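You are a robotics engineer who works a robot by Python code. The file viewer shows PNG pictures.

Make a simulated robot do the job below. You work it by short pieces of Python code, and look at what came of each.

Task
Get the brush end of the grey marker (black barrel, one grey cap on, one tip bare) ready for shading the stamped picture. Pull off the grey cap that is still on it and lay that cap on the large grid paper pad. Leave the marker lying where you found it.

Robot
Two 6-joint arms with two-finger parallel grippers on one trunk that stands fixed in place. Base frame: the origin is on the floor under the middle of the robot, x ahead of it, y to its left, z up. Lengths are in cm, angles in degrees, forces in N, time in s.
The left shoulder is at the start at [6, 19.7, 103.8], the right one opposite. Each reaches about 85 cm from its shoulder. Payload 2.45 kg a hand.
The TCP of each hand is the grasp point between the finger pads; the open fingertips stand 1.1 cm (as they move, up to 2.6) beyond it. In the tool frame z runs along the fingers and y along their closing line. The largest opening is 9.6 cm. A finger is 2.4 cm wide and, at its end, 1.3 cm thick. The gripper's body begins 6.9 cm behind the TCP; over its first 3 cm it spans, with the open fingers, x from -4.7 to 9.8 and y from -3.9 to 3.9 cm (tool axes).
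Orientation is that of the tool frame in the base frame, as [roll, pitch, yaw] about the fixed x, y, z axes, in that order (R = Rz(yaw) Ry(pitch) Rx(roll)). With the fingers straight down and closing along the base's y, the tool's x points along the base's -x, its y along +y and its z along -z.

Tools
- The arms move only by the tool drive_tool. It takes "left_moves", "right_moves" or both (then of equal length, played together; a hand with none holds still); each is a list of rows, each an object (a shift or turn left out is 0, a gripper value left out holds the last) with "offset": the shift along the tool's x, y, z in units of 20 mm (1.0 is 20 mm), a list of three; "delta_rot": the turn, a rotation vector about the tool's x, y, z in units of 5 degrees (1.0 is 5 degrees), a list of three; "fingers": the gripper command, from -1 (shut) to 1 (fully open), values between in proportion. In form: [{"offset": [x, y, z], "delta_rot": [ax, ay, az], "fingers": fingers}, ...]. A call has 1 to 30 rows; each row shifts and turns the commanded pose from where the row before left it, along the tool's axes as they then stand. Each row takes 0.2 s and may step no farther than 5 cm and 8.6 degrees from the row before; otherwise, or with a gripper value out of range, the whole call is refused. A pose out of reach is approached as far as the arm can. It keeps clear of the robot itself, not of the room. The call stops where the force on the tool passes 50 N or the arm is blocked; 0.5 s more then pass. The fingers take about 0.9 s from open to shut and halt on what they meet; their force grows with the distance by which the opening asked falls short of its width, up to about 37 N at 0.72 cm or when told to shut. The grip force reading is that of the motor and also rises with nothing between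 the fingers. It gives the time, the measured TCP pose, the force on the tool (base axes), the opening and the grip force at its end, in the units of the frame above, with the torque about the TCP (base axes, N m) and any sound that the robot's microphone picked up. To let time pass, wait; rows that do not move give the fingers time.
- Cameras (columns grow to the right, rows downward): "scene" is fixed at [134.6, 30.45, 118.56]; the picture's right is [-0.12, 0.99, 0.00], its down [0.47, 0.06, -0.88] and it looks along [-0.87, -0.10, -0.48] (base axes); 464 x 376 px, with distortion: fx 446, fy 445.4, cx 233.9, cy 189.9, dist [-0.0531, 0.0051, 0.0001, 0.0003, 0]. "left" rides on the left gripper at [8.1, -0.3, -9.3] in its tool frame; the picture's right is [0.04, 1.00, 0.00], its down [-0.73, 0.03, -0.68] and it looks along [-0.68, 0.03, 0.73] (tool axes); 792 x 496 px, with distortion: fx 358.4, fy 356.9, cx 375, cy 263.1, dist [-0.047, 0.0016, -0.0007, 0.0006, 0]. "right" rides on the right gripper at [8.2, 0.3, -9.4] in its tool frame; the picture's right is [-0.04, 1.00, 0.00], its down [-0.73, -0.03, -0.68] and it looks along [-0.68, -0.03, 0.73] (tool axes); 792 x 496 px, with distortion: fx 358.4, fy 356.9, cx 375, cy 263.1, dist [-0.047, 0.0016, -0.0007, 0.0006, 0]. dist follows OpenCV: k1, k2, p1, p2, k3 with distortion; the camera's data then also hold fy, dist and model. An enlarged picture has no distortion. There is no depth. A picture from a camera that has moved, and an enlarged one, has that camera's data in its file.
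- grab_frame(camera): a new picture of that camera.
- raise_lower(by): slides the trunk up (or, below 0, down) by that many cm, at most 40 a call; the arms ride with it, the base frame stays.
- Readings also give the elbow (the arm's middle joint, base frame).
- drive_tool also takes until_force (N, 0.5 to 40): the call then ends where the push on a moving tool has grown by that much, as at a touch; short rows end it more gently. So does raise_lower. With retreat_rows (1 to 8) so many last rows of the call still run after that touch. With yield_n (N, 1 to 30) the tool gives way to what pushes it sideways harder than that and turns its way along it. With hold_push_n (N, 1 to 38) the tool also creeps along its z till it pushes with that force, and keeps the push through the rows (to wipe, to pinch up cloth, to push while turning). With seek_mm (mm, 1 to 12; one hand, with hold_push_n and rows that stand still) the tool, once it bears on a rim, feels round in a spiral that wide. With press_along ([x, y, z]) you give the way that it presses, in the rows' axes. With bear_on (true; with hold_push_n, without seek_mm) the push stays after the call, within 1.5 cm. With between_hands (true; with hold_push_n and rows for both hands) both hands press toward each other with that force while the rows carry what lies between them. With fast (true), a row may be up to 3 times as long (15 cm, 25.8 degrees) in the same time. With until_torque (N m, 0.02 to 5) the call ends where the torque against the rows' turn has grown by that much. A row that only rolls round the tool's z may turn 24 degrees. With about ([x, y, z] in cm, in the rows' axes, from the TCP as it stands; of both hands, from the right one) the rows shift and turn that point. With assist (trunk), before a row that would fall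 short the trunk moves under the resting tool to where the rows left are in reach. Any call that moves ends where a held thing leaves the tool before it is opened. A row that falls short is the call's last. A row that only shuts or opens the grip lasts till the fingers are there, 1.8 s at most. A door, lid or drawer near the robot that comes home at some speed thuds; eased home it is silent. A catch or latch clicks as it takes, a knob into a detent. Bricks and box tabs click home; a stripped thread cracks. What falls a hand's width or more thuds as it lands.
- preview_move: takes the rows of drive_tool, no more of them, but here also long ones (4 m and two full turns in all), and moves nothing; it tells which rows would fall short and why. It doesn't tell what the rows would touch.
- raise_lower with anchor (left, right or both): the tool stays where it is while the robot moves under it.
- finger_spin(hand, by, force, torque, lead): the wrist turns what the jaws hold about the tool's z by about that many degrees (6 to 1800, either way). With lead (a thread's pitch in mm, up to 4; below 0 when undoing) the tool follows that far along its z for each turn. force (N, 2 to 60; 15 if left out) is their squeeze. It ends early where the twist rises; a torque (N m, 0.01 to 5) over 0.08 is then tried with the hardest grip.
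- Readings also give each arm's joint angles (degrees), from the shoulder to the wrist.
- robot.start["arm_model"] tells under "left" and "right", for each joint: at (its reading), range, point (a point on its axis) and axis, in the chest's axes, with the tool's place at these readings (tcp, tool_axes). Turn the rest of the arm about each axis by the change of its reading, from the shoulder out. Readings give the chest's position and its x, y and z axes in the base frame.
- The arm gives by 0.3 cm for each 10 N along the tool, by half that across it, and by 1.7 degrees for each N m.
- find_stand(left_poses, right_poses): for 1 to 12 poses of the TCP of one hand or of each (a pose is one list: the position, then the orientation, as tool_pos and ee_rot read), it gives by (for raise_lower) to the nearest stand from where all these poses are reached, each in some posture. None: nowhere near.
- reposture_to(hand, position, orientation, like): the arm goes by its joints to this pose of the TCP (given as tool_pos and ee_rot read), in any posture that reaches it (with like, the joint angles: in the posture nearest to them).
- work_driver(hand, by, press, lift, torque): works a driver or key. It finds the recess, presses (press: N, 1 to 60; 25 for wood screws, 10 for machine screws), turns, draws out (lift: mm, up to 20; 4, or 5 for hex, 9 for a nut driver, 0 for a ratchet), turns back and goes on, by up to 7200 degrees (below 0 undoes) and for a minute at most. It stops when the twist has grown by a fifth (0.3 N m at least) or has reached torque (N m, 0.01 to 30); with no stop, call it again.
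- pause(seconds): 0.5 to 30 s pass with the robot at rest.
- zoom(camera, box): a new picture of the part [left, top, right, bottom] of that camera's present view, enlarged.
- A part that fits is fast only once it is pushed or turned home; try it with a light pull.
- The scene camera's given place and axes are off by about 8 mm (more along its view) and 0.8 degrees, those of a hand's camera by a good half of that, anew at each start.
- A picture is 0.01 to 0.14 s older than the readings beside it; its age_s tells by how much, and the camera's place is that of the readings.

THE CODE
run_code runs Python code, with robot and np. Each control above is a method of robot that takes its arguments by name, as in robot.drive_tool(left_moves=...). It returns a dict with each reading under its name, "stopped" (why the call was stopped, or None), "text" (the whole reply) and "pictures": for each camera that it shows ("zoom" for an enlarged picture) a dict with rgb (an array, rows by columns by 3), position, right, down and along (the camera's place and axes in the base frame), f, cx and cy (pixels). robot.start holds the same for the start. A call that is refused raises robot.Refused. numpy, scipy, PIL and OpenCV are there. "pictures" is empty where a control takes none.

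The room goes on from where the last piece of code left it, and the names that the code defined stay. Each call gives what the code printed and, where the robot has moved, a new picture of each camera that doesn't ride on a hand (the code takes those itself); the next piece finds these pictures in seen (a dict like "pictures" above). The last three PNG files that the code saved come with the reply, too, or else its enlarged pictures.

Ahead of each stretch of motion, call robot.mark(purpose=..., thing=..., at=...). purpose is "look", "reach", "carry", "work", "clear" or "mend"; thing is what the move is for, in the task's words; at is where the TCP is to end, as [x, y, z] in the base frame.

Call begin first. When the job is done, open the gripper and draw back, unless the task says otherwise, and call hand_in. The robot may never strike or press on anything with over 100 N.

Request:
begin()

```text
The code runs in /workdir/runs/start0.
clock: 0.0
left_tool_pos: [32.65, 35.54, 94.56]
left_ee_rot: [-179.9, 0.0, 180.0]
left_ft_force: [-0.2, 0.5, -0.7]
left_wrist_torque: [0.01, -0.04, -0.02]
left_finger_gap: 9.62
left_gripper_force: 0.1
left_joint angles: [21.5, 1.7, 0.0, 128.8, -26.6, 45.1, -3.3]
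left_elbow: [10.02, 32.49, 134.61]
right_tool_pos: [55.2, 1.21, 95.04]
right_ee_rot: [-180.0, 0.1, -179.9]
right_ft_force: [-0.5, 0.4, -0.1]
right_wrist_torque: [0.04, -0.02, 0.01]
right_finger_gap: 9.61
right_gripper_force: 0.2
right_joint angles: [-26.3, 52.4, 0.0, 69.4, -19.3, 68.6, 35.0]
right_elbow: [31.88, -13.69, 124.65]
trunk travel left (down, up): [-51.3, 7.7]
chest position: [0.05, -0.08, 103.64]
chest axes: [[1.0, 0.0004, -0.0006], [-0.0004, 1.0, 0.0], [0.0006, 0.0, 1.0]]
at 0 s; pictures: scene
```

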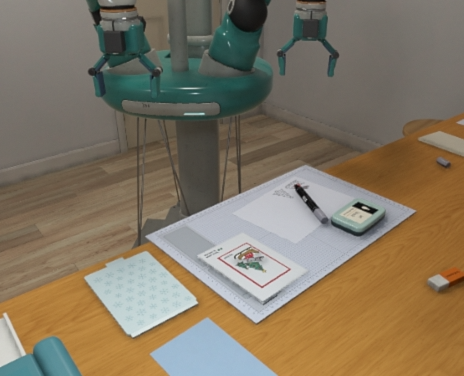

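```python
from PIL import Image
import cv2, pickle
print(robot.start.keys())
print(robot.start['arm_model'])
def save(p,name):
    Image.fromarray(p['rgb']).save(name)
z=robot.zoom(camera='scene',box=[270,165,370,246]); print(z['text']); Z0=z['pictures']['zoom']; save(Z0,'z0.png')
l=robot.grab_frame(camera='left'); L0=l['pictures']['left']; save(L0,'l0.png')
r=robot.grab_frame(camera='right'); R0=r['pictures']['right']; save(R0,'r0.png')
for p in (Z0,L0,R0): print({k:v for k,v in p.items() if k!='rgb'}, p['rgb'].shape)
```

```text
dict_keys(['stopped', 'text', 'clock', 'left_tool_pos', 'left_ee_rot', 'left_ft_force', 'left_wrist_torque', 'left_finger_gap', 'left_gripper_force', 'left_joint angles', 'left_elbow', 'right_tool_pos', 'right_ee_rot', 'right_ft_force', 'right_wrist_torque', 'right_finger_gap', 'right_gripper_force', 'right_joint angles', 'right_elbow', 'trunk travel left (down, up)', 'chest position', 'chest axes', 'pictures', 'arm_model'])
{'left': {'at': [21.49, 1.68, 0.0, 128.78, -26.61, 45.14, -3.28], 'range': [[-129.0, 129.0], [-84.0, 118.0], [0.0, 0.0], [2.0, 147.0], [-164.0, 164.0], [-115.0, 115.0], [-172.0, 172.0]], 'point': [[5.95, 14.29, -14.7], [5.94, 19.72, 0.15], [6.21, 23.26, 9.55], [10.14, 32.71, 30.93], [18.74, 34.79, 26.74], [32.48, 35.55, 13.08], [32.49, 35.54, 6.08]], 'axis': [[-0.0005, 0.3429, 0.9394], [-0.3661, 0.8741, -0.3193], [0.0, 0.0, 0.0], [-0.3661, 0.8741, -0.3193], [-0.7085, -0.0394, 0.7046], [-0.057, 0.9984, -0.0016], [-0.0012, 0.0015, 1.0]], 'slides': [False, False, False, False, False, False, False], 'tcp': [32.51, 35.52, -9.08], 'tool_axes': [[-1.0, 0.0002, -0.0012], [0.0002, 1.0, -0.0015], [0.0012, -0.0015, -1.0]]}, 'right': {'at': [-26.3, 52.37, 0.0, 69.39, -19.27, 68.58, 35.0], 'range': [[-129.0, 129.0], [-84.0, 118.0], [0.0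, 0.0], [2.0, 147.0], [-164.0, 164.0], [-115.0, 115.0], [-172.0, 172.0]], 'point': [[5.95, -14.3, -14.7], [5.94, -19.72, 0.15], [13.07, -18.52, 7.13], [31.64, -13.83, 21.09], [40.27, -9.21, 20.88], [55.06, 1.15, 13.8], [55.06, 1.15, 6.8]], 'axis': [[0.0005, 0.3429, -0.9394], [-0.4433, 0.8421, 0.3072], [0.0, 0.0, 0.0], [-0.4433, 0.8421, 0.3072], [0.7625, 0.5344, -0.3648], [-0.5741, 0.8188, -0.0002], [0.0005, 0.0001, -1.0]], 'slides': [False, False, False, False, False, False, False], 'tcp': [55.07, 1.16, -8.36], 'tool_axes': [[-1.0, -0.0005, -0.0005], [-0.0005, 1.0, 0.0001], [0.0005, 0.0001, -1.0]]}}
4.61 times; it has an f, cx and cy of its own
{'position': array([134.6 ,  30.45, 118.56]), 'right': array([-0.1168,  0.9932,  0.    ]), 'down': array([ 0.4728,  0.0556, -0.8794]), 'along': array([-0.8734, -0.1027, -0.4761]), 'f': 2054.0, 'cx': -166.4, 'cy': 117.5, 'age_s': 0.077} (380, 464, 3)
{'position': array([ 24.69,  35.21, 103.66]), 'right': array([-3.940e-02,  9.992e-01, -1.000e-04]), 'down': array([0.734 , 0.029 , 0.6785]), 'along': array([ 0.678 ,  0.0267, -0.7346]), 'f': 358.4, 'cx': 375.0, 'cy': 263.1, 'fy': 356.9, 'dist': array([-0.047 ,  0.0016, -0.0007,  0.0006,  0.    ]), 'model': 'radial', 'age_s': 0.032} (496, 792, 3)
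{'position': array([ 46.95,   1.5 , 104.33]), 'right': array([3.840e-02, 9.992e-01, 2.000e-04]), 'down': array([ 0.7337, -0.0284,  0.6789]), 'along': array([ 0.6784, -0.0259, -0.7343]), 'f': 358.4, 'cx': 375.0, 'cy': 263.1, 'fy': 356.9, 'dist': array([-0.047 ,  0.0016, -0.0007,  0.0006,  0.    ]), 'model': 'radial', 'age_s': 0.031} (496, 792, 3)
at 0 s; pictures: z0.png, l0.png, r0.png
```

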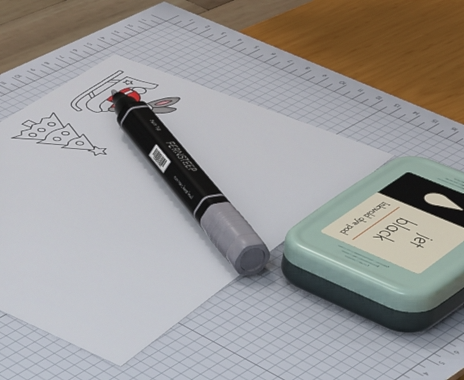

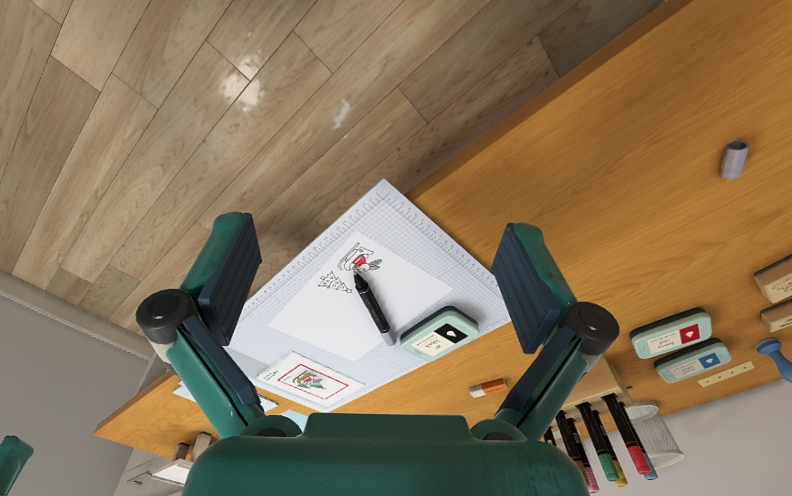

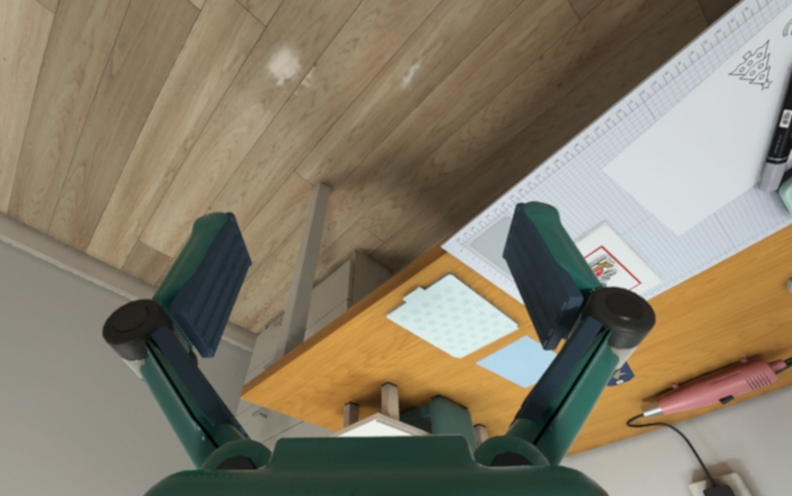

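```python
z=robot.zoom(camera='left',box=[300,235,490,370]); ZL=z['pictures']['zoom']; save(ZL,'zl.png')
z=robot.zoom(camera='right',box=[640,20,792,230]); ZR=z['pictures']['zoom']; save(ZR,'zr.png')
z=robot.zoom(camera='scene',box=[280,172,345,232]); Z1=z['pictures']['zoom']; save(Z1,'z1.png')
for p in (ZL,ZR,Z1): print({k:v for k,v in p.items() if k!='rgb'}, p['rgb'].shape)
S0=robot.start['pictures']['scene']; print({k:v for k,v in S0.items() if k!='rgb'})
```

```text
{'position': array([ 24.69,  35.21, 103.66]), 'right': array([-3.940e-02,  9.992e-01, -1.000e-04]), 'down': array([0.734 , 0.029 , 0.6785]), 'along': array([ 0.678 ,  0.0267, -0.7346]), 'f': 1306.0, 'cx': 322.3, 'cy': 103.1, 'age_s': 0.032} (498, 792, 3)
{'position': array([ 46.95,   1.5 , 104.33]), 'right': array([3.840e-02, 9.992e-01, 2.000e-04]), 'down': array([ 0.7337, -0.0284,  0.6789]), 'along': array([ 0.6784, -0.0259, -0.7343]), 'f': 760.7, 'cx': -195.3, 'cy': 570.1, 'age_s': 0.031} (498, 792, 3)
{'position': array([134.6 ,  30.45, 118.56]), 'right': array([-0.1168,  0.9932,  0.    ]), 'down': array([ 0.4728,  0.0556, -0.8794]), 'along': array([-0.8734, -0.1027, -0.4761]), 'f': 2813.1, 'cx': -265.1, 'cy': 113.2, 'age_s': 0.077} (380, 464, 3)
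{'position': array([134.6 ,  30.45, 118.56]), 'right': array([-0.1168,  0.9932,  0.    ]), 'down': array([ 0.4728,  0.0556, -0.8794]), 'along': array([-0.8734, -0.1027, -0.4761]), 'f': 446.0, 'cx': 233.9, 'cy': 189.9, 'fy': 445.4, 'dist': array([-0.0531,  0.0051,  0.0001,  0.0003,  0.    ]), 'model': 'radial', 'age_s': 0.077}
at 0 s; pictures: zl.png, zr.png, z1.png
```

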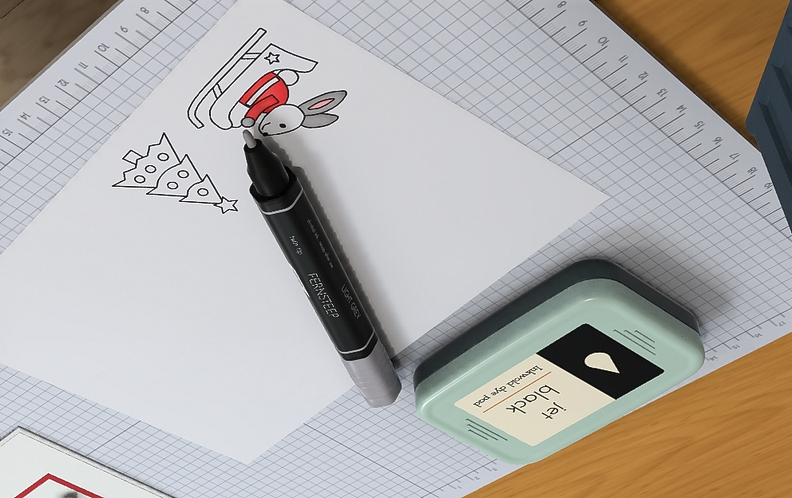

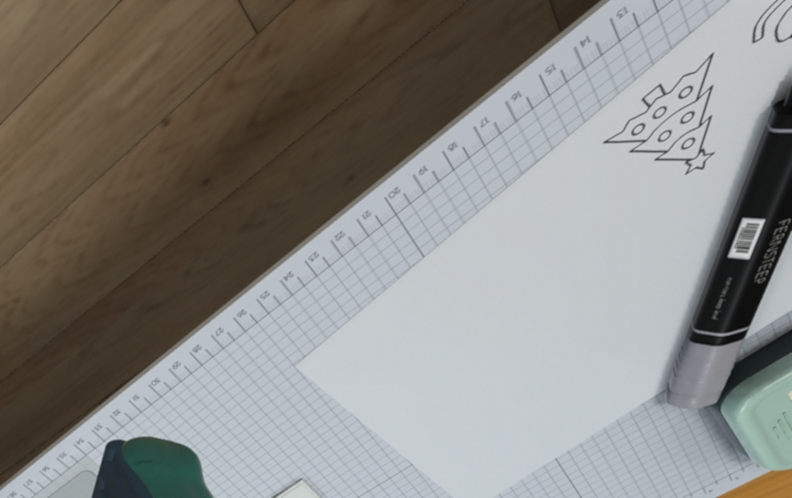

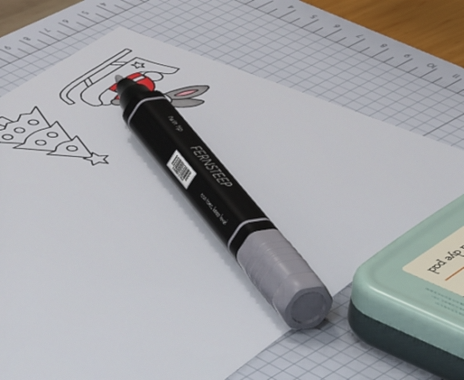

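```python
def ray(p,u,v):
    if 'dist' in p:
        K=np.array([[p['f'],0,p['cx']],[0,p['fy'],p['cy']],[0,0,1]])
        x,y=cv2.undistortPoints(np.array([[[u,v]]],float),K,np.array(p['dist']))[0,0]
    else:
        x=(u-p['cx'])/p['f']; y=(v-p['cy'])/p['f']
    d=np.array(p['along'])+x*np.array(p['right'])+y*np.array(p['down'])
    return np.array(p['position'],float), d/np.linalg.norm(d)
def tri(*obs):
    A=np.zeros((3,3));b=np.zeros(3);rs=[ray(*o) for o in obs]
    for o,d in rs:
        M=np.eye(3)-np.outer(d,d);A+=M;b+=M@o
    X=np.linalg.solve(A,b)
    return X.round(2),[round(float(np.linalg.norm(np.cross(X-o,d))),2) for o,d in rs]
def onz(p,u,v,z):
    o,d=ray(p,u,v); return (o+d*(z-o[2])/d[2]).round(2)
def proj(p,X):
    X=np.array(X,float)-p['position']; c=np.array([X@p['right'],X@p['down'],X@p['along']])
    x,y=c[0]/c[2],c[1]/c[2]
    if 'dist' in p:
        k1,k2,p1,p2,k3=p['dist'];r2=x*x+y*y;s=1+k1*r2+k2*r2*r2
        x,y=x*s+2*p1*x*y+p2*(r2+2*x*x),y*s+p1*(r2+2*y*y)+2*p2*x*y
        return np.array([p['f']*x+p['cx'],p['fy']*y+p['cy']])
    return np.array([p['f']*x+p['cx'],p['f']*y+p['cy']])
print('star',tri((ZL,229,205),(ZR,699,162),(Z1,98,159)), tri((ZL,229,205),(ZR,699,162)))
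print('tree corner',tri((ZL,164,133),(ZR,714,53),(Z1,37,107)),tri((ZL,164,133),(ZR,714,53)))
print('tree corner2',tri((ZL,112,186),(ZR,604,142),(Z0,11,138)),tri((ZL,112,186),(ZR,604,142)))
print('paper corner',tri((ZL,247,464),(Z0,121,365)))
print('tip',tri((ZL,247,132),(Z1,117,75)))
print('cap end',tri((ZL,385,396),(ZR,692,398),(Z1,310,308)))
print('ring',tri((ZL,357,354),(ZR,718,339),(Z1,252,222)))
```

```text
star (array([55.92, 33.07, 74.7 ]), [0.35, 0.12, 0.27]) (array([56.06, 33.33, 74.48]), [0.17, 0.17])
tree corner (array([52.66, 31.09, 74.72]), [0.38, 0.16, 0.28]) (array([52.74, 31.33, 74.54]), [0.22, 0.22])
tree corner2 (array([55.18, 29.28, 74.68]), [0.4, 0.14, 0.32]) (array([55.3 , 29.55, 74.45]), [0.2, 0.2])
paper corner (array([71.65, 33.85, 74.56]), [0.15, 0.15])
tip (array([51.8 , 33.69, 75.64]), [0.34, 0.34])
cap end (array([65.19, 38.95, 75.46]), [0.22, 0.12, 0.13])
ring (array([62.  , 37.47, 76.08]), [0.42, 0.31, 0.29])
at 0 s; pictures: none, as the robot has not moved
```

```python
def projN(p,P):
    X=P-p['position']; c0=X@p['right'];c1=X@p['down'];c2=X@p['along']
    x,y=c0/c2,c1/c2
    if 'dist' in p:
        k1,k2,p1,p2,k3=p['dist'];r2=x*x+y*y;s=1+k1*r2+k2*r2*r2
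        x,y=x*s+2*p1*x*y+p2*(r2+2*x*x),y*s+p1*(r2+2*y*y)+2*p2*x*y
        return p['f']*x+p['cx'],p['fy']*y+p['cy']
    return p['f']*x+p['cx'],p['f']*y+p['cy']
def ortho(p,z,x0,x1,y0,y1,s=12,grid=5):
    xs=np.linspace(x1,x0,int((x1-x0)*s)+1); ys=np.linspace(y1,y0,int((y1-y0)*s)+1)
    XX,YY=np.meshgrid(xs,ys,indexing='ij'); P=np.stack([XX,YY,np.full_like(XX,z)],-1)
    u,v=projN(p,P); im=cv2.remap(p['rgb'],u.astype('f4'),v.astype('f4'),cv2.INTER_CUBIC)
    for x in np.arange(np.ceil(x0/grid)*grid,x1+.1,grid):
        r=int((x1-x)*s); cv2.line(im,(0,r),(im.shape[1],r),(255,255,0),1); cv2.putText(im,str(int(x)),(2,r-2),0,.4,(255,0,0),1)
    for y in np.arange(np.ceil(y0/grid)*grid,y1+.1,grid):
        c=int((y1-y)*s); cv2.line(im,(c,0),(c,im.shape[0]),(255,255,0),1); cv2.putText(im,str(int(y)),(c+2,12),0,.4,(255,0,0),1)
    return im
Image.fromarray(np.hstack([ortho(S0,74.5,35,90,0,60),ortho(L0,74.5,35,90,0,60)])).save('o.png')
z=robot.zoom(camera='left',box=[335,262,415,352]); ZL2=z['pictures']['zoom']; save(ZL2,'zl2.png')
z=robot.zoom(camera='left',box=[690,125,780,195]); ZL3=z['pictures']['zoom']; save(ZL3,'zl3.png')
```

```text
at 0 s; pictures: o.png, zl2.png, zl3.png
```

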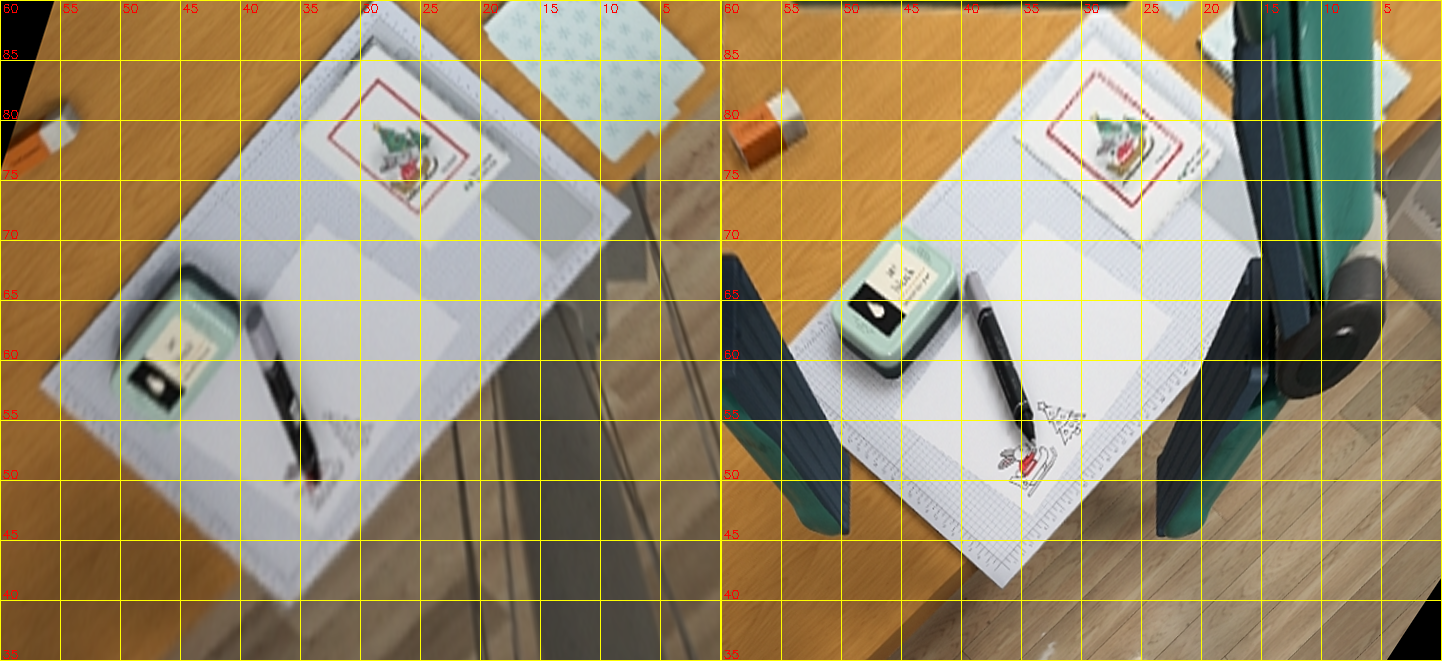

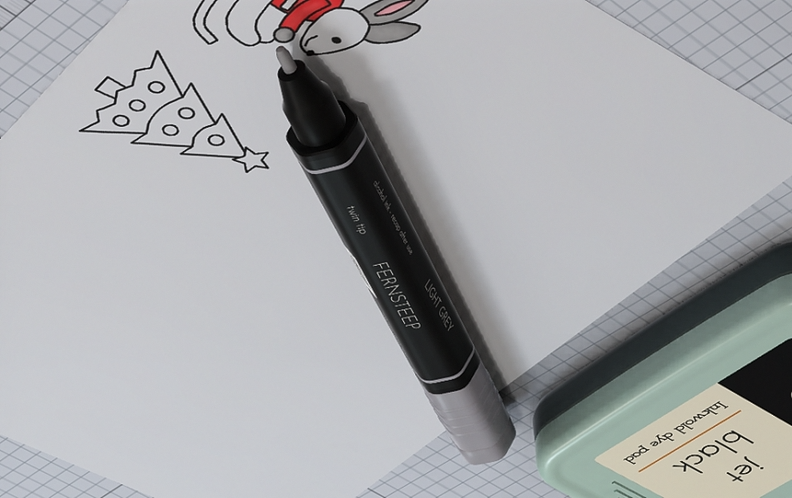

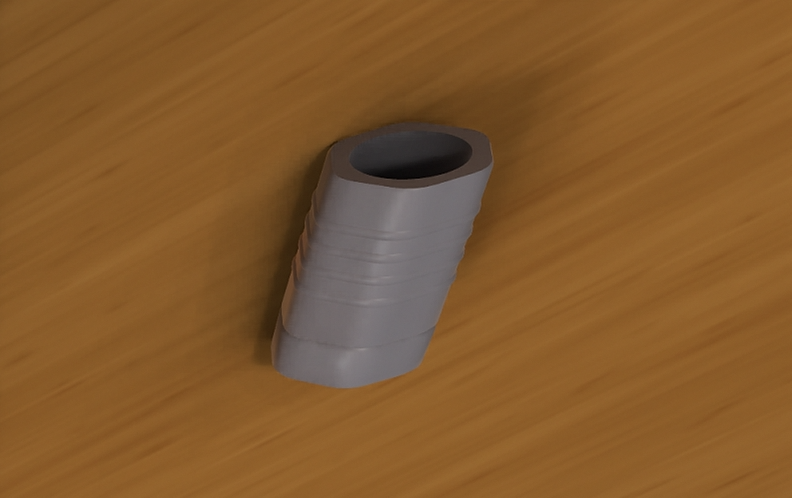

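```python
from scipy.spatial.transform import Rotation as Rot, Slerp
for n,(u,v) in dict(tip=(281,49),front=(322,128),joint=(451,372),end=(488,443)).items(): print(n,onz(ZL2,u,v,75.35))
for n,(u,v) in dict(tip=(117,76),end=(310,308)).items(): print('scene',n,onz(Z1,u,v,75.35))
def Rtool(xdir,lean=0):
    """tool x's heading xdir (deg); lean>0: hand leans toward its +x (camera) side"""
    a=np.radians(xdir);h=np.array([np.cos(a),np.sin(a),0]);t=np.radians(lean);up=np.array([0,0,1.])
    z=-(np.cos(t)*up+np.sin(t)*h); x=np.cos(t)*h-np.sin(t)*up
    return np.stack([x,np.cross(z,x),z],1)
def eul(R): return Rot.from_matrix(R).as_euler('xyz',degrees=True)
def pose(rd,h): return np.array(rd[h+'_tool_pos'],float),Rot.from_euler('xyz',rd[h+'_ee_rot'],degrees=True).as_matrix()
AM=robot.start['arm_model']
def fk(h,q,chest=np.array(robot.start['chest position'])):
    m=AM[h];R=np.eye(3);t=np.zeros(3);pts=[]
    for i in range(7):
        p=np.array(m['point'][i]);pts.append(R@p+t+chest)
        ax=np.array(m['axis'][i])
        if np.linalg.norm(ax)<.1: continue
        Ri=Rot.from_rotvec(ax/np.linalg.norm(ax)*np.radians(q[i]-m['at'][i])).as_matrix()
        t=t+R@(p-Ri@p);R=R@Ri
    return R@np.array(m['tcp'])+t+chest,R@np.array(m['tool_axes']).T,pts
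from scipy.optimize import least_squares
def ik(h,P,R,q0=None):
    q0=np.array(AM[h]['at'] if q0 is None else q0,float);idx=[0,1,3,4,5,6]
    rg=np.array(AM[h]['range'])[idx]
    def f(x):
        q=q0.copy();q[idx]=x;p,r,_=fk(h,q)
        return np.r_[p-P,20*Rot.from_matrix(r@R.T).as_rotvec()]
    s=least_squares(f,q0[idx],bounds=(rg[:,0],rg[:,1]));q=q0.copy();q[idx]=s.x
    return q.round(1),round(float(np.linalg.norm(s.fun)),2)
q,e=ik('left',np.array([57.8,36.3,77.3]),Rtool(201));print('L pick',q,e)
for md in (-70,-90,-110):
    d=np.array([np.cos(np.radians(md)),np.sin(np.radians(md)),0])
    G=np.array([57,29,83.]);
    print(md,'L',ik('left',G+[0,0,1.9],Rtool(md+180),q))
    C=G+7*d;R=Rtool(md,30)
    print(md,'R',ik('right',C-1.9*R[:,2],R,[-26,52,0,69,-19,68,-50]),ik('right',C-1.9*R[:,2],R,[-26,52,0,69,-19,68,120]))
for md in (214,225,235):
  for ln in (25,30,35):
    R=Rtool(md,ln);print('place',md,ln,ik('right',np.array([66.3,19.7,75.4])-2.1*R[:,2],R))
Image.fromarray(np.hstack([ortho(S0,74.5,50,80,5,35,s=20),ortho(R0,74.5,50,80,5,35,s=20)])).save('o.png')
z=robot.zoom(camera='scene',box=[140,195,270,290]); Z2=z['pictures']['zoom']; save(Z2,'z2.png')
```

```text
tip [52.08 33.99 75.35]
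front [54.33 34.84 75.35]
joint [62.54 38.01 75.35]
end [65.38 39.09 75.35]
scene tip [51.29 33.38 75.35]
scene end [65.03 38.83 75.35]
L pick [ 18.3  55.7   0.   71.3 -25.4  49.4  18.8] 0.0
-70 L (array([  8.6,  46.3,   0. ,  80.7, -25.2,  52.8, -63.2]), 0.0)
-70 R (array([-26.8,  93.4,   0. ,  13.1,  12.3,  74.7, -84.3]), 1.95) (array([-30.1,  66.7,   0. ,  87. , 112.6,   4.1, 172. ]), 12.43)
-90 L (array([  8.6,  46.3,   0. ,  80.7, -25.2,  52.8, -83.2]), 0.0)
-90 R (array([-28.7,  76.6,   0. ,  50.9,  11.7,  48.4, -68.7]), 0.0) (array([-28.7,  76.6,   0. ,  50.9,  11.7,  48.4, -68.7]), 0.0)
-110 L (array([   8.6,   46.3,    0. ,   80.7,  -25.2,   52.8, -103.2]), 0.0)
-110 R (array([-33.1,  68. ,   0. ,  72.8,   3.6,  26.5, -41.6]), 0.0) (array([-33.1,  68. ,   0. ,  72.8,   3.6,  26.5, -41.6]), 0.0)
place 214 25 (array([-29.7,  95.8,   0. ,  23.1, -19.9,  47.2,   3.9]), 0.0)
place 214 30 (array([-29.3,  88.1,   0. ,  42.3, -26.3,  31.7,  11.3]), 0.0)
place 214 35 (array([-28.8,  84.7,   0. ,  52.4, -36.4,  20.9,  21.5]), 0.0)
place 225 25 (array([-27.9,  99.9,   0. ,  13.1, -12. ,  52.9, -14.1]), 0.01)
place 225 30 (array([-27.1,  88.5,   0. ,  39.9, -13.8,  32.9, -11.2]), 0.0)
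place 225 35 (array([-26.3,  84.8,   0. ,  50.4, -14.3,  21.3, -10.8]), 0.0)
place 235 25 (array([-26.4,  99.5,   0. ,  13.1,  -6.7,  53.8, -27.9]), 0.44)
place 235 30 (array([-25.3,  90.8,   0. ,  33.4,  -4. ,  38.6, -30. ]), 0.0)
place 235 35 (array([-24.1,  86.4,   0. ,  45.1,   1.5,  27.1, -35.5]), 0.0)
at 0 s; pictures: o.png, z2.png
```

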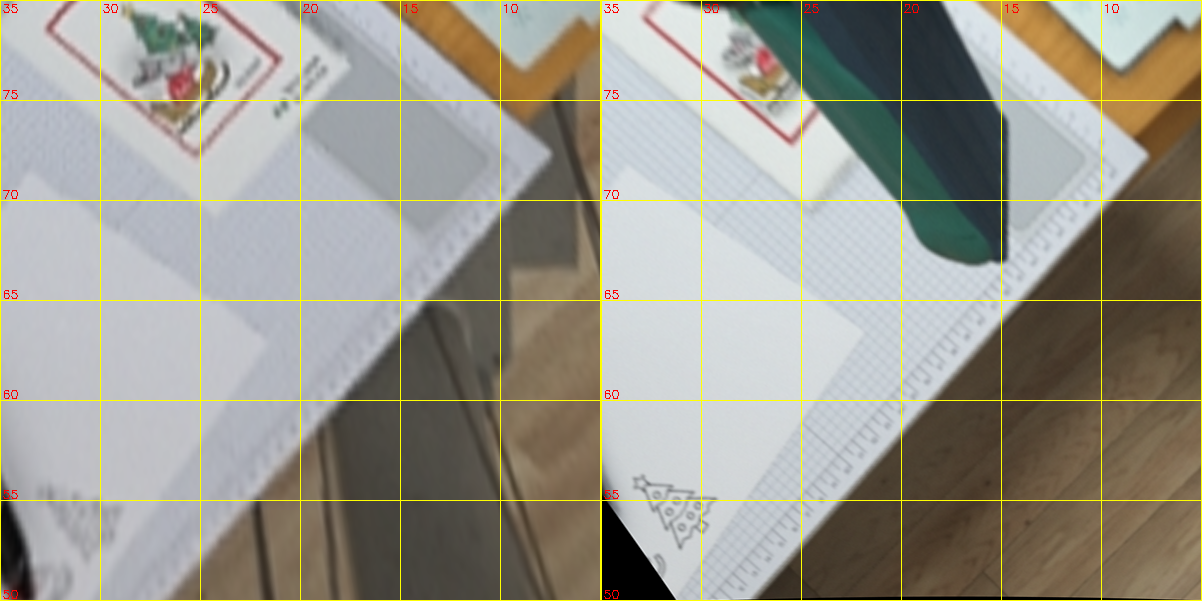

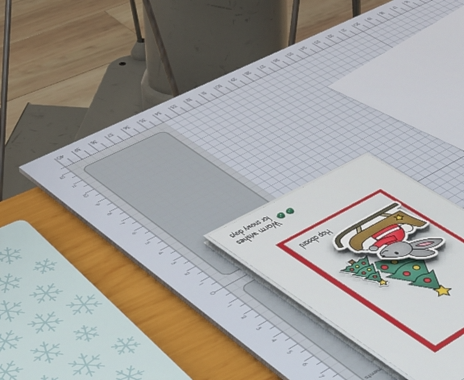

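```python
ST={'rd':robot.start}
def cur(h): return pose(ST['rd'],h)
def rows_from(P0,R0_,poses,fing=None):
    rows=[];P,R=P0,R0_
    for i,(p,r) in enumerate(poses):
        row={'offset':(R.T@(p-P)/2).tolist(),'delta_rot':(Rot.from_matrix(R.T@r).as_rotvec(degrees=True)/5).tolist()}
        if fing is not None:
            f=fing[i] if hasattr(fing,'__len__') else fing
            if f is not None: row['fingers']=float(f)
        rows.append(row);P,R=p,r
    return rows
def ease(t): t=np.clip(t,0,1); return 0.5*t+0.5*(3*t*t-2*t**3)
def bez(pts,t):
    pts=[np.array(p,float) for p in pts]
    while len(pts)>1: pts=[(1-t)*a+t*b for a,b in zip(pts[:-1],pts[1:])]
    return pts[0]
def path(P0,Ra,ctrl,Rb,n,rspan=(0,1)):
    sl=Slerp([0,1],Rot.from_matrix([Ra,Rb]));out=[]
    for i in range(1,n+1):
        t=i/n;out.append((bez([P0]+list(ctrl),ease(t)),sl(ease((t-rspan[0])/(rspan[1]-rspan[0]))).as_matrix()))
    return out
def gap(c): return c/9.6*2-1
def chk(rows): return round(max(np.linalg.norm(r['offset'])*2 for r in rows),2),round(max(np.linalg.norm(r['delta_rot'])*5 for r in rows),2)
def drive(**k):
    rd=robot.drive_tool(**k);ST['rd']=rd;print(rd['text']);return rd
def hd(a): return np.array([np.cos(np.radians(a)),np.sin(np.radians(a)),0])
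PL,RL=cur('left');PR,RR=cur('right')
md=-100;G=np.array([57.5,28.5,83.]) # marker axis point at left grip
RLh=Rtool(md+180);RRh=Rtool(md,28)
Ctip=G+6.4*hd(md)-np.array([0,0,.15])
lp=[(G+[0,0,1.9],RLh)]*2; rp=[(Ctip-2.5*RRh[:,2]-5*RRh[:,2],RRh),(Ctip-2.5*RRh[:,2],RRh)]
print(robot.preview_move(left_moves=rows_from(PL,RL,lp),right_moves=rows_from(PR,RR,rp))['text'])
tipP=np.array([52.0,33.9,75.35]);Gp=tipP+6.3*hd(21);print(Gp)
pre=np.array([Gp[0],Gp[1],83.0])
ps=path(PL,RL,[np.array([50,36,93.5]),pre+[0,0,5],pre],Rtool(201),12)
rowsA=rows_from(PL,RL,ps,[gap(9.6+(4.2-9.6)*min(1,(i+1)/8)) for i in range(12)]);print(chk(rowsA))
print(robot.preview_move(left_moves=rowsA)['text'])
```

```text
every row is in reach
[57.88155669 36.15771808 75.35      ]
(np.float64(3.65), np.float64(2.18))
every row is in reach
at 0 s; pictures: scene
```

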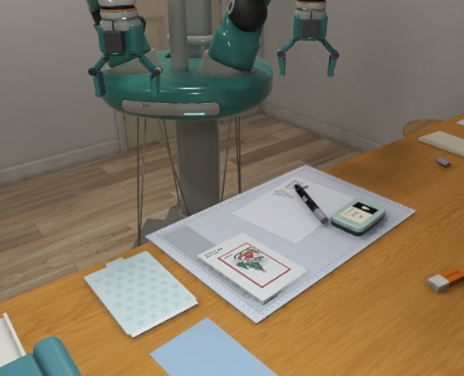

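```python
robot.mark(purpose='reach',thing='grey marker (black barrel)',at=[57.9,36.2,77.3])
rd=drive(left_moves=rowsA)
L1=robot.grab_frame(camera='left')['pictures']['left'];save(L1,'l1.png')
ZL4=robot.zoom(camera='left',box=[240,90,520,290])['pictures']['zoom'];save(ZL4,'zl4.png')
Z3=robot.zoom(camera='scene',box=[250,110,380,240])['pictures']['zoom'];save(Z3,'z3.png')
rdA=rd
```

```text
clock: 3.4
left_tool_pos: [57.74, 36.27, 82.94]
left_ee_rot: [180.0, 0.0, -158.9]
left_ft_force: [-0.4, -0.2, -0.3]
left_wrist_torque: [0.04, 0.0, 0.0]
left_finger_gap: 4.14
left_gripper_force: 0.0
left_joint angles: [16.1, 49.5, 0.0, 72.2, -23.8, 54.9, 18.2]
left_elbow: [32.69, 33.73, 118.98]
right_tool_pos: [55.22, 1.21, 95.06]
right_ee_rot: [-180.0, 0.0, -179.9]
right_ft_force: [0.0, 1.0, -0.6]
right_wrist_torque: [0.01, 0.0, 0.0]
right_finger_gap: 9.61
right_gripper_force: 0.1
right_joint angles: [-26.3, 52.4, 0.0, 69.3, -19.2, 68.7, 35.0]
right_elbow: [31.88, -13.69, 124.65]
left joints allow a turn about the tool's z of: [190.0, -150.0]
trunk travel left (down, up): [-51.3, 7.7]
chest position: [0.07, -0.08, 103.64]
chest axes: [[1.0, 0.0003, -0.0007], [-0.0003, 1.0, 0.0], [0.0007, 0.0, 1.0]]
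at 3 s; pictures: scene, l1.png, zl4.png, z3.png
```

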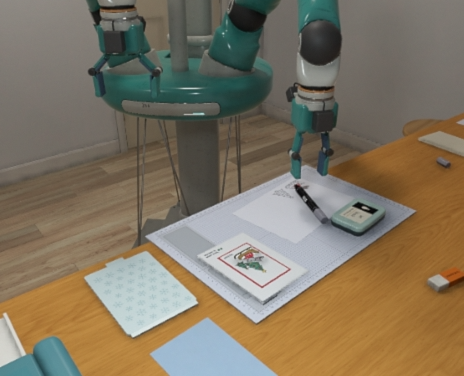

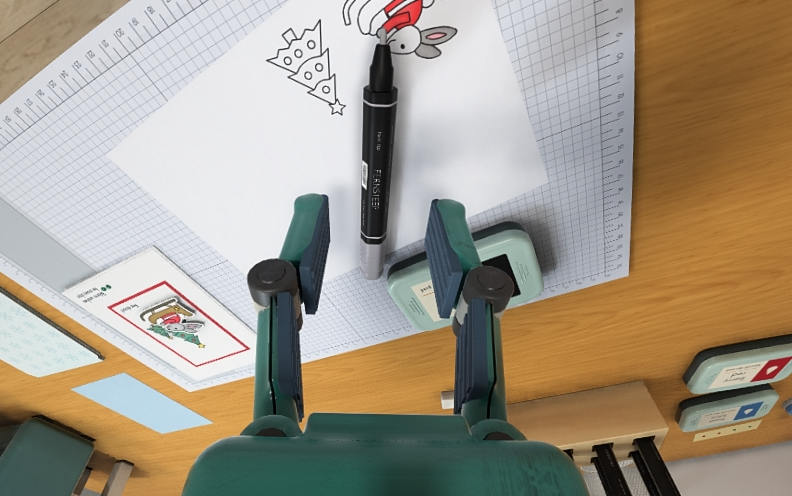

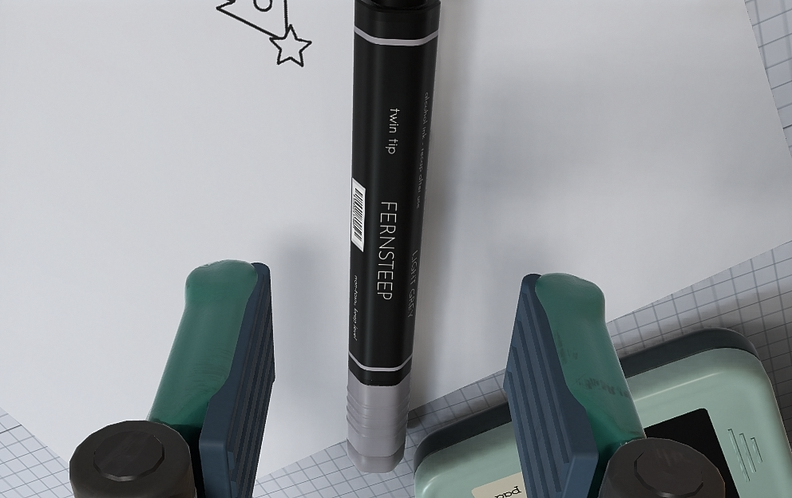

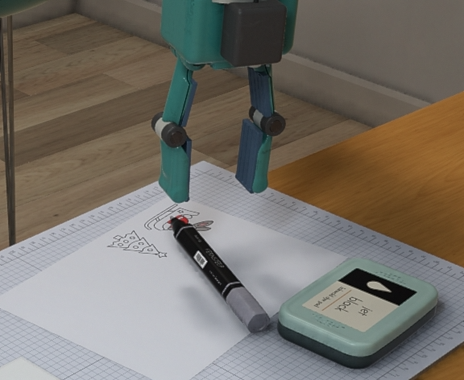

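```python
print('star',tri((ZL2,252,159),(ZL4,291,46)),tri((ZL4,291,46),(ZR,699,162)),tri((ZL4,291,46),(Z1,98,159)))
print('tree c',tri((ZL2,158,51),(L1,320,19)),tri((ZL2,79,130),(L1,266.5,61)))
print('sheet c',tri((L1,107,153),(ZR,297,368)),tri((L1,548,181),(ZL,609,197)))
print('tip',tri((ZL2,281,48),(L1,383,30)))
PL,RL=cur('left')
for n,(p,u,v) in dict(tip=(L1,383,30),front=(L1,380.5,91),mid=(ZL4,388.5,200),joint=(ZL4,379,379),end=(ZL4,375,462)).items():
    X=onz(p,u,v,75.35);print(n,X,(RL.T@(X-PL)).round(2))
print('width',np.linalg.norm(onz(ZL4,351,200,75.35)-onz(ZL4,426,203,75.35)))
# finger tips: inner edges at tool x=+1.2
def onplane(p,u,v,P,n):
    o,d=ray(p,u,v);return o+d*((P-o)@n)/(d@n)
for u,v in ((270,266),(524,276)):
    X=onplane(ZL4,u,v,PL+1.1*RL[:,0],RL[:,0]);print('finger',(RL.T@(X-PL)).round(2))
for u,v in ((274,378),(504,388)):
    X=onplane(ZL4,u,v,PL-1.1*RL[:,0],RL[:,0]);print('finger far',(RL.T@(X-PL)).round(2))
for u,v in ((188,201),(252,193)):
    X=onplane(Z3,u,v,PL-1.1*RL[:,0],RL[:,0]);print('finger scene',(RL.T@(X-PL)).round(2))
```

```text
star (array([56.66, 33.55, 74.18]), [0.26, 0.26]) (array([56.42, 33.79, 73.99]), [0.34, 0.34]) (array([56.39, 33.28, 75.03]), [0.49, 0.49])
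tree c (array([53.49, 31.61, 74.07]), [0.25, 0.25]) (array([56.1 , 29.8 , 73.89]), [0.28, 0.28])
sheet c (array([64.15, 22.66, 73.61]), [0.11, 0.11]) (array([55.67, 45.92, 74.34]), [0.11, 0.11])
tip (array([52.69, 34.21, 74.75]), [0.25, 0.25])
tip [52.65 34.41 75.35] [5.42 0.1  7.59]
front [54.86 35.28 75.35] [3.04 0.11 7.59]
mid [58.44 36.68 75.35] [-0.8   0.13  7.59]
joint [62.99 38.41 75.35] [-5.67  0.11  7.59]
end [65.69 39.46 75.35] [-8.57  0.11  7.59]
width 1.5859697348940776
finger [ 1.1  -1.72  1.84]
finger [1.1  2.03 1.81]
finger far [-1.1  -1.77  1.94]
finger far [-1.1   2.03  1.87]
finger scene [-1.1  -2.75  2.  ]
finger scene [-1.1   1.68  1.98]
at 3 s; pictures: none, as the robot has not moved
```

```python
def corr(p,e):
    B=np.stack([p['right'],p['down'],p['along']],1);q=dict(p)
    q['position']=p['position']+B@e[:3];B2=B@Rot.from_rotvec(np.radians(e[3:6])).as_matrix()
    q['right'],q['down'],q['along']=B2.T;return q
# (cam, pic, u, v)
F={'star':[('l',ZL2,252,159),('l',ZL4,291,46),('r',ZR,699,162),('s',Z1,98,159)],
 't1':[('l',ZL2,158,51),('l',L1,320,19),('r',ZR,714,53),('s',Z1,37,107)],
 't2':[('l',ZL2,79,130),('l',L1,266.5,61),('r',ZR,604,142),('s',Z0,11,138)],
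 'c1':[('l',L1,107,153),('r',ZR,297,368),('s',Z2,329,85)],
 'c2':[('l',L1,548,181),('l',ZL,609,197)],
 'c3':[('l',ZL,247,464),('s',Z0,121,365)],
 'p1':[('l',L0,384.5,178.5),('s',Z0,164,2)],
 'p2':[('l',L1,629,275),('s',S0,416,210.5)],
 'p3':[('r',R0,441.5,245),('s',Z2,20,167)]}
names=list(F)
X0=np.array([onz(F[n][0][1],F[n][0][2],F[n][0][3],74.5)[:2] for n in names])
PA,RA=pose(rdA,'left')
def res(x):
    E={'l':x[:6],'r':x[6:12],'s':x[12:18]};z=x[18];X=x[19:].reshape(-1,2);r=[]
    for n,xy in zip(names,X):
        for c,p,u,v in F[n]:
            s=max(1.0,p['f']/1000)
            r+=list((proj(corr(p,E[c]),[*xy,z])-[u,v])/s)
    q=corr(ZL4,E['l'])
    a=[RA.T@(onplane(q,u,v,PA+1.1*RA[:,0],RA[:,0])-PA) for u,v in ((270,266),(524,276))]
    r.append((a[0][1]+a[1][1])/2/0.03)
    r+=list(E['l']/[.27,.27,.27,.27,.27,.27])+list(E['r']/.27)+list(E['s']/[.5,.5,.8,.5,.5,.5])
    return np.array(r)
s=least_squares(res,np.r_[np.zeros(18),74.5,X0.ravel()]);x=s.x
cov=np.linalg.inv(s.jac.T@s.jac);print(x[:18].reshape(3,6).round(2),x[18],np.sqrt(np.diag(cov))[:19].round(2),np.abs(s.fun).max(),2*s.cost)
E={'l':x[:6],'r':x[6:12],'s':x[12:18]};zt=x[18]
for n,(p,u,v) in dict(tip=(L1,383,30),front=(L1,380.5,91),mid=(ZL4,388.5,200),joint=(ZL4,379,379),end=(ZL4,375,462)).items():
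    X=onz(corr(p,E['l']),u,v,zt+.75);print(n,X,(RL.T@(X-PL)).round(2))
for u,v in ((270,266),(524,276)):
    X=onplane(corr(ZL4,E['l']),u,v,PL+1.1*RL[:,0],RL[:,0]);print('finger',(RL.T@(X-PL)).round(2))
for u,v in ((188,201),(252,193)):
    X=onplane(corr(Z3,E['s']),u,v,PL-1.1*RL[:,0],RL[:,0]);print('finger scene',(RL.T@(X-PL)).round(2))
```

```text
[[-0.25 -0.3  -0.87  0.27  0.33 -0.44]
 [ 0.19 -0.11  0.45 -0.08 -0.1  -0.05]
 [ 0.03  0.12 -0.07 -0.39  0.25  0.25]] 74.0137368982063 [0.05 0.18 0.18 0.12 0.13 0.17 0.19 0.2  0.2  0.23 0.22 0.18 0.34 0.34
 0.44 0.23 0.22 0.22 0.23] 3.219081101471055 37.85146920304813
tip [52.05 33.91 74.76] [ 6.16 -0.15  8.18]
front [54.39 34.86 74.76] [ 3.63 -0.11  8.18]
mid [58.16 36.38 74.76] [-0.43 -0.05  8.18]
joint [62.93 38.25 74.76] [-5.55 -0.02  8.18]
end [65.76 39.37 74.76] [-8.6   0.    8.18]
finger [ 1.1  -2.11  2.78]
finger [1.1  2.11 2.82]
finger scene [-1.1  -2.22  2.9 ]
finger scene [-1.1   2.25  2.9 ]
at 3 s; pictures: none, as the robot has not moved
```

```python
PL,RL=cur('left')
tg=np.array([57.76,36.25,77.3])
robot.mark(purpose='reach',thing='grey marker (black barrel)',at=tg.tolist())
rd=drive(left_moves=rows_from(PL,RL,path(PL,RL,[tg],Rtool(201.4),6)),until_force=5)
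rdB=rd
L2=robot.grab_frame(camera='left')['pictures']['left'];save(L2,'l2.png')
ZL5=robot.zoom(camera='left',box=[240,130,520,330])['pictures']['zoom'];save(ZL5,'zl5.png')
Z4=robot.zoom(camera='scene',box=[270,160,350,232])['pictures']['zoom'];save(Z4,'z4.png')
```

```text
clock: 6.1
left_tool_pos: [57.81, 36.15, 77.32]
left_ee_rot: [180.0, -0.1, -158.9]
left_ft_force: [0.1, -0.1, 0.0]
left_wrist_torque: [0.0, 0.0, 0.0]
left_finger_gap: 4.14
left_gripper_force: 0.1
left_joint angles: [18.0, 55.3, 0.0, 71.8, -25.4, 49.5, 19.2]
left_elbow: [34.11, 33.66, 115.94]
right_tool_pos: [55.23, 1.22, 95.05]
right_ee_rot: [-180.0, 0.0, -179.9]
right_ft_force: [-0.9, 0.4, -1.0]
right_wrist_torque: [-0.02, 0.02, 0.03]
right_finger_gap: 9.61
right_gripper_force: 0.1
right_joint angles: [-26.3, 52.4, 0.0, 69.3, -19.2, 68.7, 35.0]
right_elbow: [31.88, -13.69, 124.65]
left joints allow a turn about the tool's z of: [190.0, -150.0]
trunk travel left (down, up): [-51.3, 7.7]
chest position: [0.08, -0.07, 103.64]
chest axes: [[1.0, 0.0002, -0.0009], [-0.0002, 1.0, -0.0001], [0.0009, 0.0001, 1.0]]
at 6 s; pictures: scene, l2.png, zl5.png, z4.png
```

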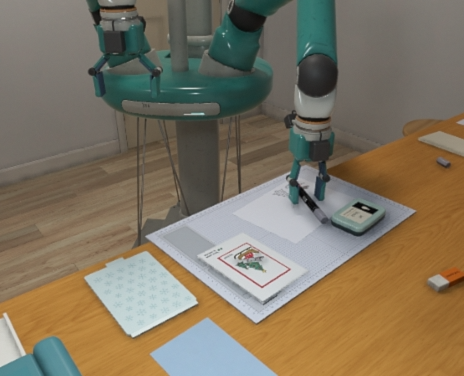

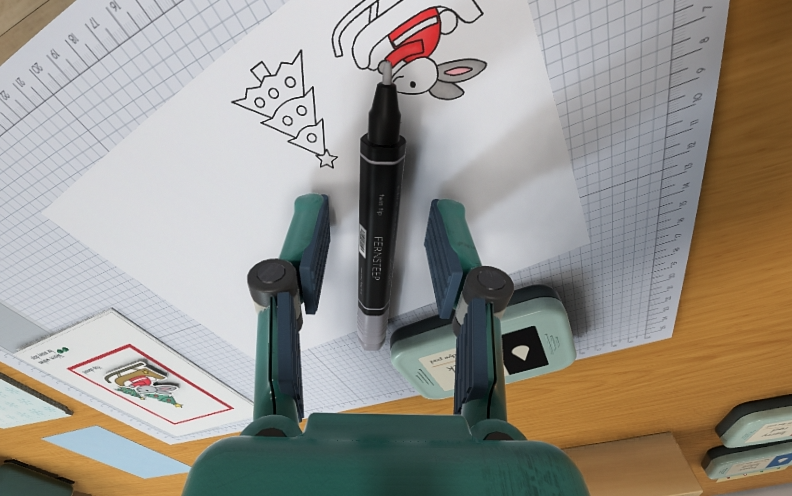

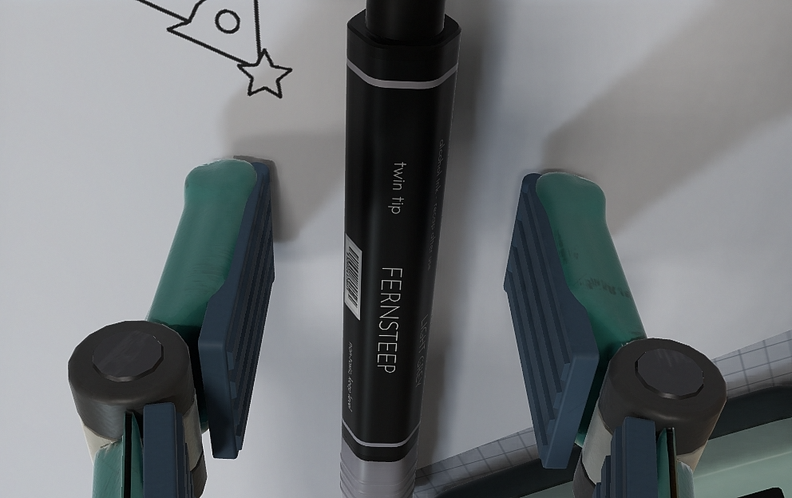

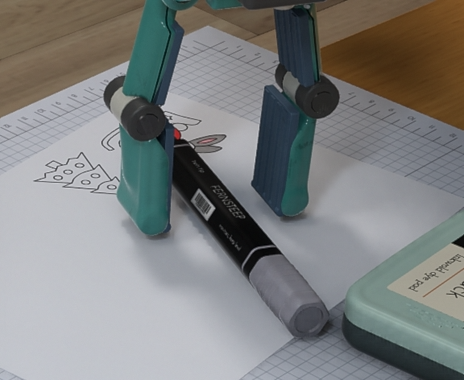

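```python
F['star'].append(('l',ZL5,265,74));F['t1'].append(('l',L2,301,50));F['t2'].append(('l',L2,231.5,102));F['c1'].append(('l',L2,42,213));F['c2'].append(('l',L2,590,243));F['p2'].append(('l',L2,671,338))
s=least_squares(res,np.r_[np.zeros(18),74.5,X0.ravel()]);x=s.x
cov=np.linalg.inv(s.jac.T@s.jac);print(x[:18].reshape(3,6).round(2),x[18],np.sqrt(np.diag(cov))[:19].round(2),np.abs(s.fun).max(),2*s.cost)
E={'l':x[:6],'r':x[6:12],'s':x[12:18]};zt=x[18]
PL,RL=cur('left')
for e in (np.zeros(6),E['l']):
    c=lambda p:corr(p,e)
    print('star',tri((c(ZL4),291,46),(c(ZL5),265,74)),tri((c(L1),320,19),(c(L2),301,50)),tri((c(L1),107,153),(c(L2),42,213)),tri((c(L1),548,181),(c(L2),590,243)))
    # fingertips from the known opening
    (o,d1),(o,d2)=ray(c(ZL5),271,165),ray(c(ZL5),524,175)
    a=d1/(d1@RL[:,2]);b=d2/(d2@RL[:,2]);k=4.14/((b-a)@RL[:,1]);m=o+k*(a+b)/2;print('ftip',m.round(2),(RL.T@(m-PL)).round(2))
    (o,d1),(o,d2)=ray(c(ZL5),275,277),ray(c(ZL5),503,287)
    a=d1/(d1@RL[:,2]);b=d2/(d2@RL[:,2]);k=4.14/((b-a)@RL[:,1]);m=o+k*(a+b)/2;print('ftip far',m.round(2),(RL.T@(m-PL)).round(2))
```

```text
[[-0.16 -0.47 -1.02 -0.17 -0.01 -0.74]
 [ 0.23 -0.03  0.43 -0.13  0.   -0.12]
 [ 0.08  0.37  0.46 -0.07  0.19  0.32]] 74.28398866142282 [0.04 0.18 0.18 0.06 0.1  0.14 0.18 0.2  0.2  0.23 0.21 0.18 0.34 0.33
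 0.41 0.22 0.22 0.22 0.22] 3.7879310791099465 130.18621452420072
star (array([56.54, 33.72, 74.68]), [0.06, 0.06]) (array([53.11, 32.  , 76.31]), [0.01, 0.01]) (array([63.7 , 23.13, 74.42]), [0.05, 0.05]) (array([56.02, 46.44, 73.72]), [0.12, 0.12])
ftip [57.51 36.21 74.25] [0.26 0.16 3.07]
ftip far [59.71 37.02 74.27] [-2.09  0.13  3.05]
star (array([55.82, 33.13, 74.95]), [0.04, 0.04]) (array([52.43, 31.33, 76.22]), [0.0, 0.0]) (array([63.11, 22.51, 74.88]), [0.05, 0.05]) (array([55.08, 45.78, 74.16]), [0.1, 0.1])
ftip [56.67 35.63 74.7 ] [ 1.25 -0.07  2.62]
ftip far [58.86 36.47 74.73] [-1.1  -0.08  2.59]
at 6 s; pictures: none, as the robot has not moved
```

```python
robot.mark(purpose='reach',thing='grey marker (black barrel)',at=PL.tolist())
rd=drive(left_moves=[{'fingers':gap(2.6)},{'fingers':gap(1.4)},{'fingers':-1}])
rdG=rd
L3=robot.grab_frame(camera='left')['pictures']['left'];save(L3,'l3.png')
Z5=robot.zoom(camera='scene',box=[270,160,350,232])['pictures']['zoom'];save(Z5,'z5.png')
```

```text
clock: 7.6
left_tool_pos: [57.82, 36.1, 77.49]
left_ee_rot: [180.0, 0.1, -158.9]
left_ft_force: [0.4, -0.2, 0.4]
left_mean force: [0.23, 0.08, 0.04]
left_wrist_torque: [-0.02, 0.01, 0.0]
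left_finger_gap: 1.75
left_gripper_force: 34.2
left_joint angles: [18.0, 55.1, 0.0, 72.1, -25.5, 49.1, 19.3]
left_elbow: [34.11, 33.66, 115.94]
right_tool_pos: [55.22, 1.21, 95.06]
right_ee_rot: [-180.0, 0.0, -179.9]
right_ft_force: [-0.4, -0.6, 0.6]
right_mean force: [0.08, 0.15, 0.0]
right_wrist_torque: [-0.01, -0.01, -0.01]
right_finger_gap: 9.61
right_gripper_force: 0.0
right_joint angles: [-26.3, 52.4, 0.0, 69.3, -19.2, 68.7, 35.0]
right_elbow: [31.88, -13.69, 124.65]
left joints allow a turn about the tool's z of: [190.0, -150.0]
trunk travel left (down, up): [-51.3, 7.7]
chest position: [0.07, -0.08, 103.64]
chest axes: [[1.0, 0.0002, -0.0007], [-0.0002, 1.0, 0.0], [0.0007, 0.0, 1.0]]
at 8 s; pictures: scene, l3.png, z5.png
```

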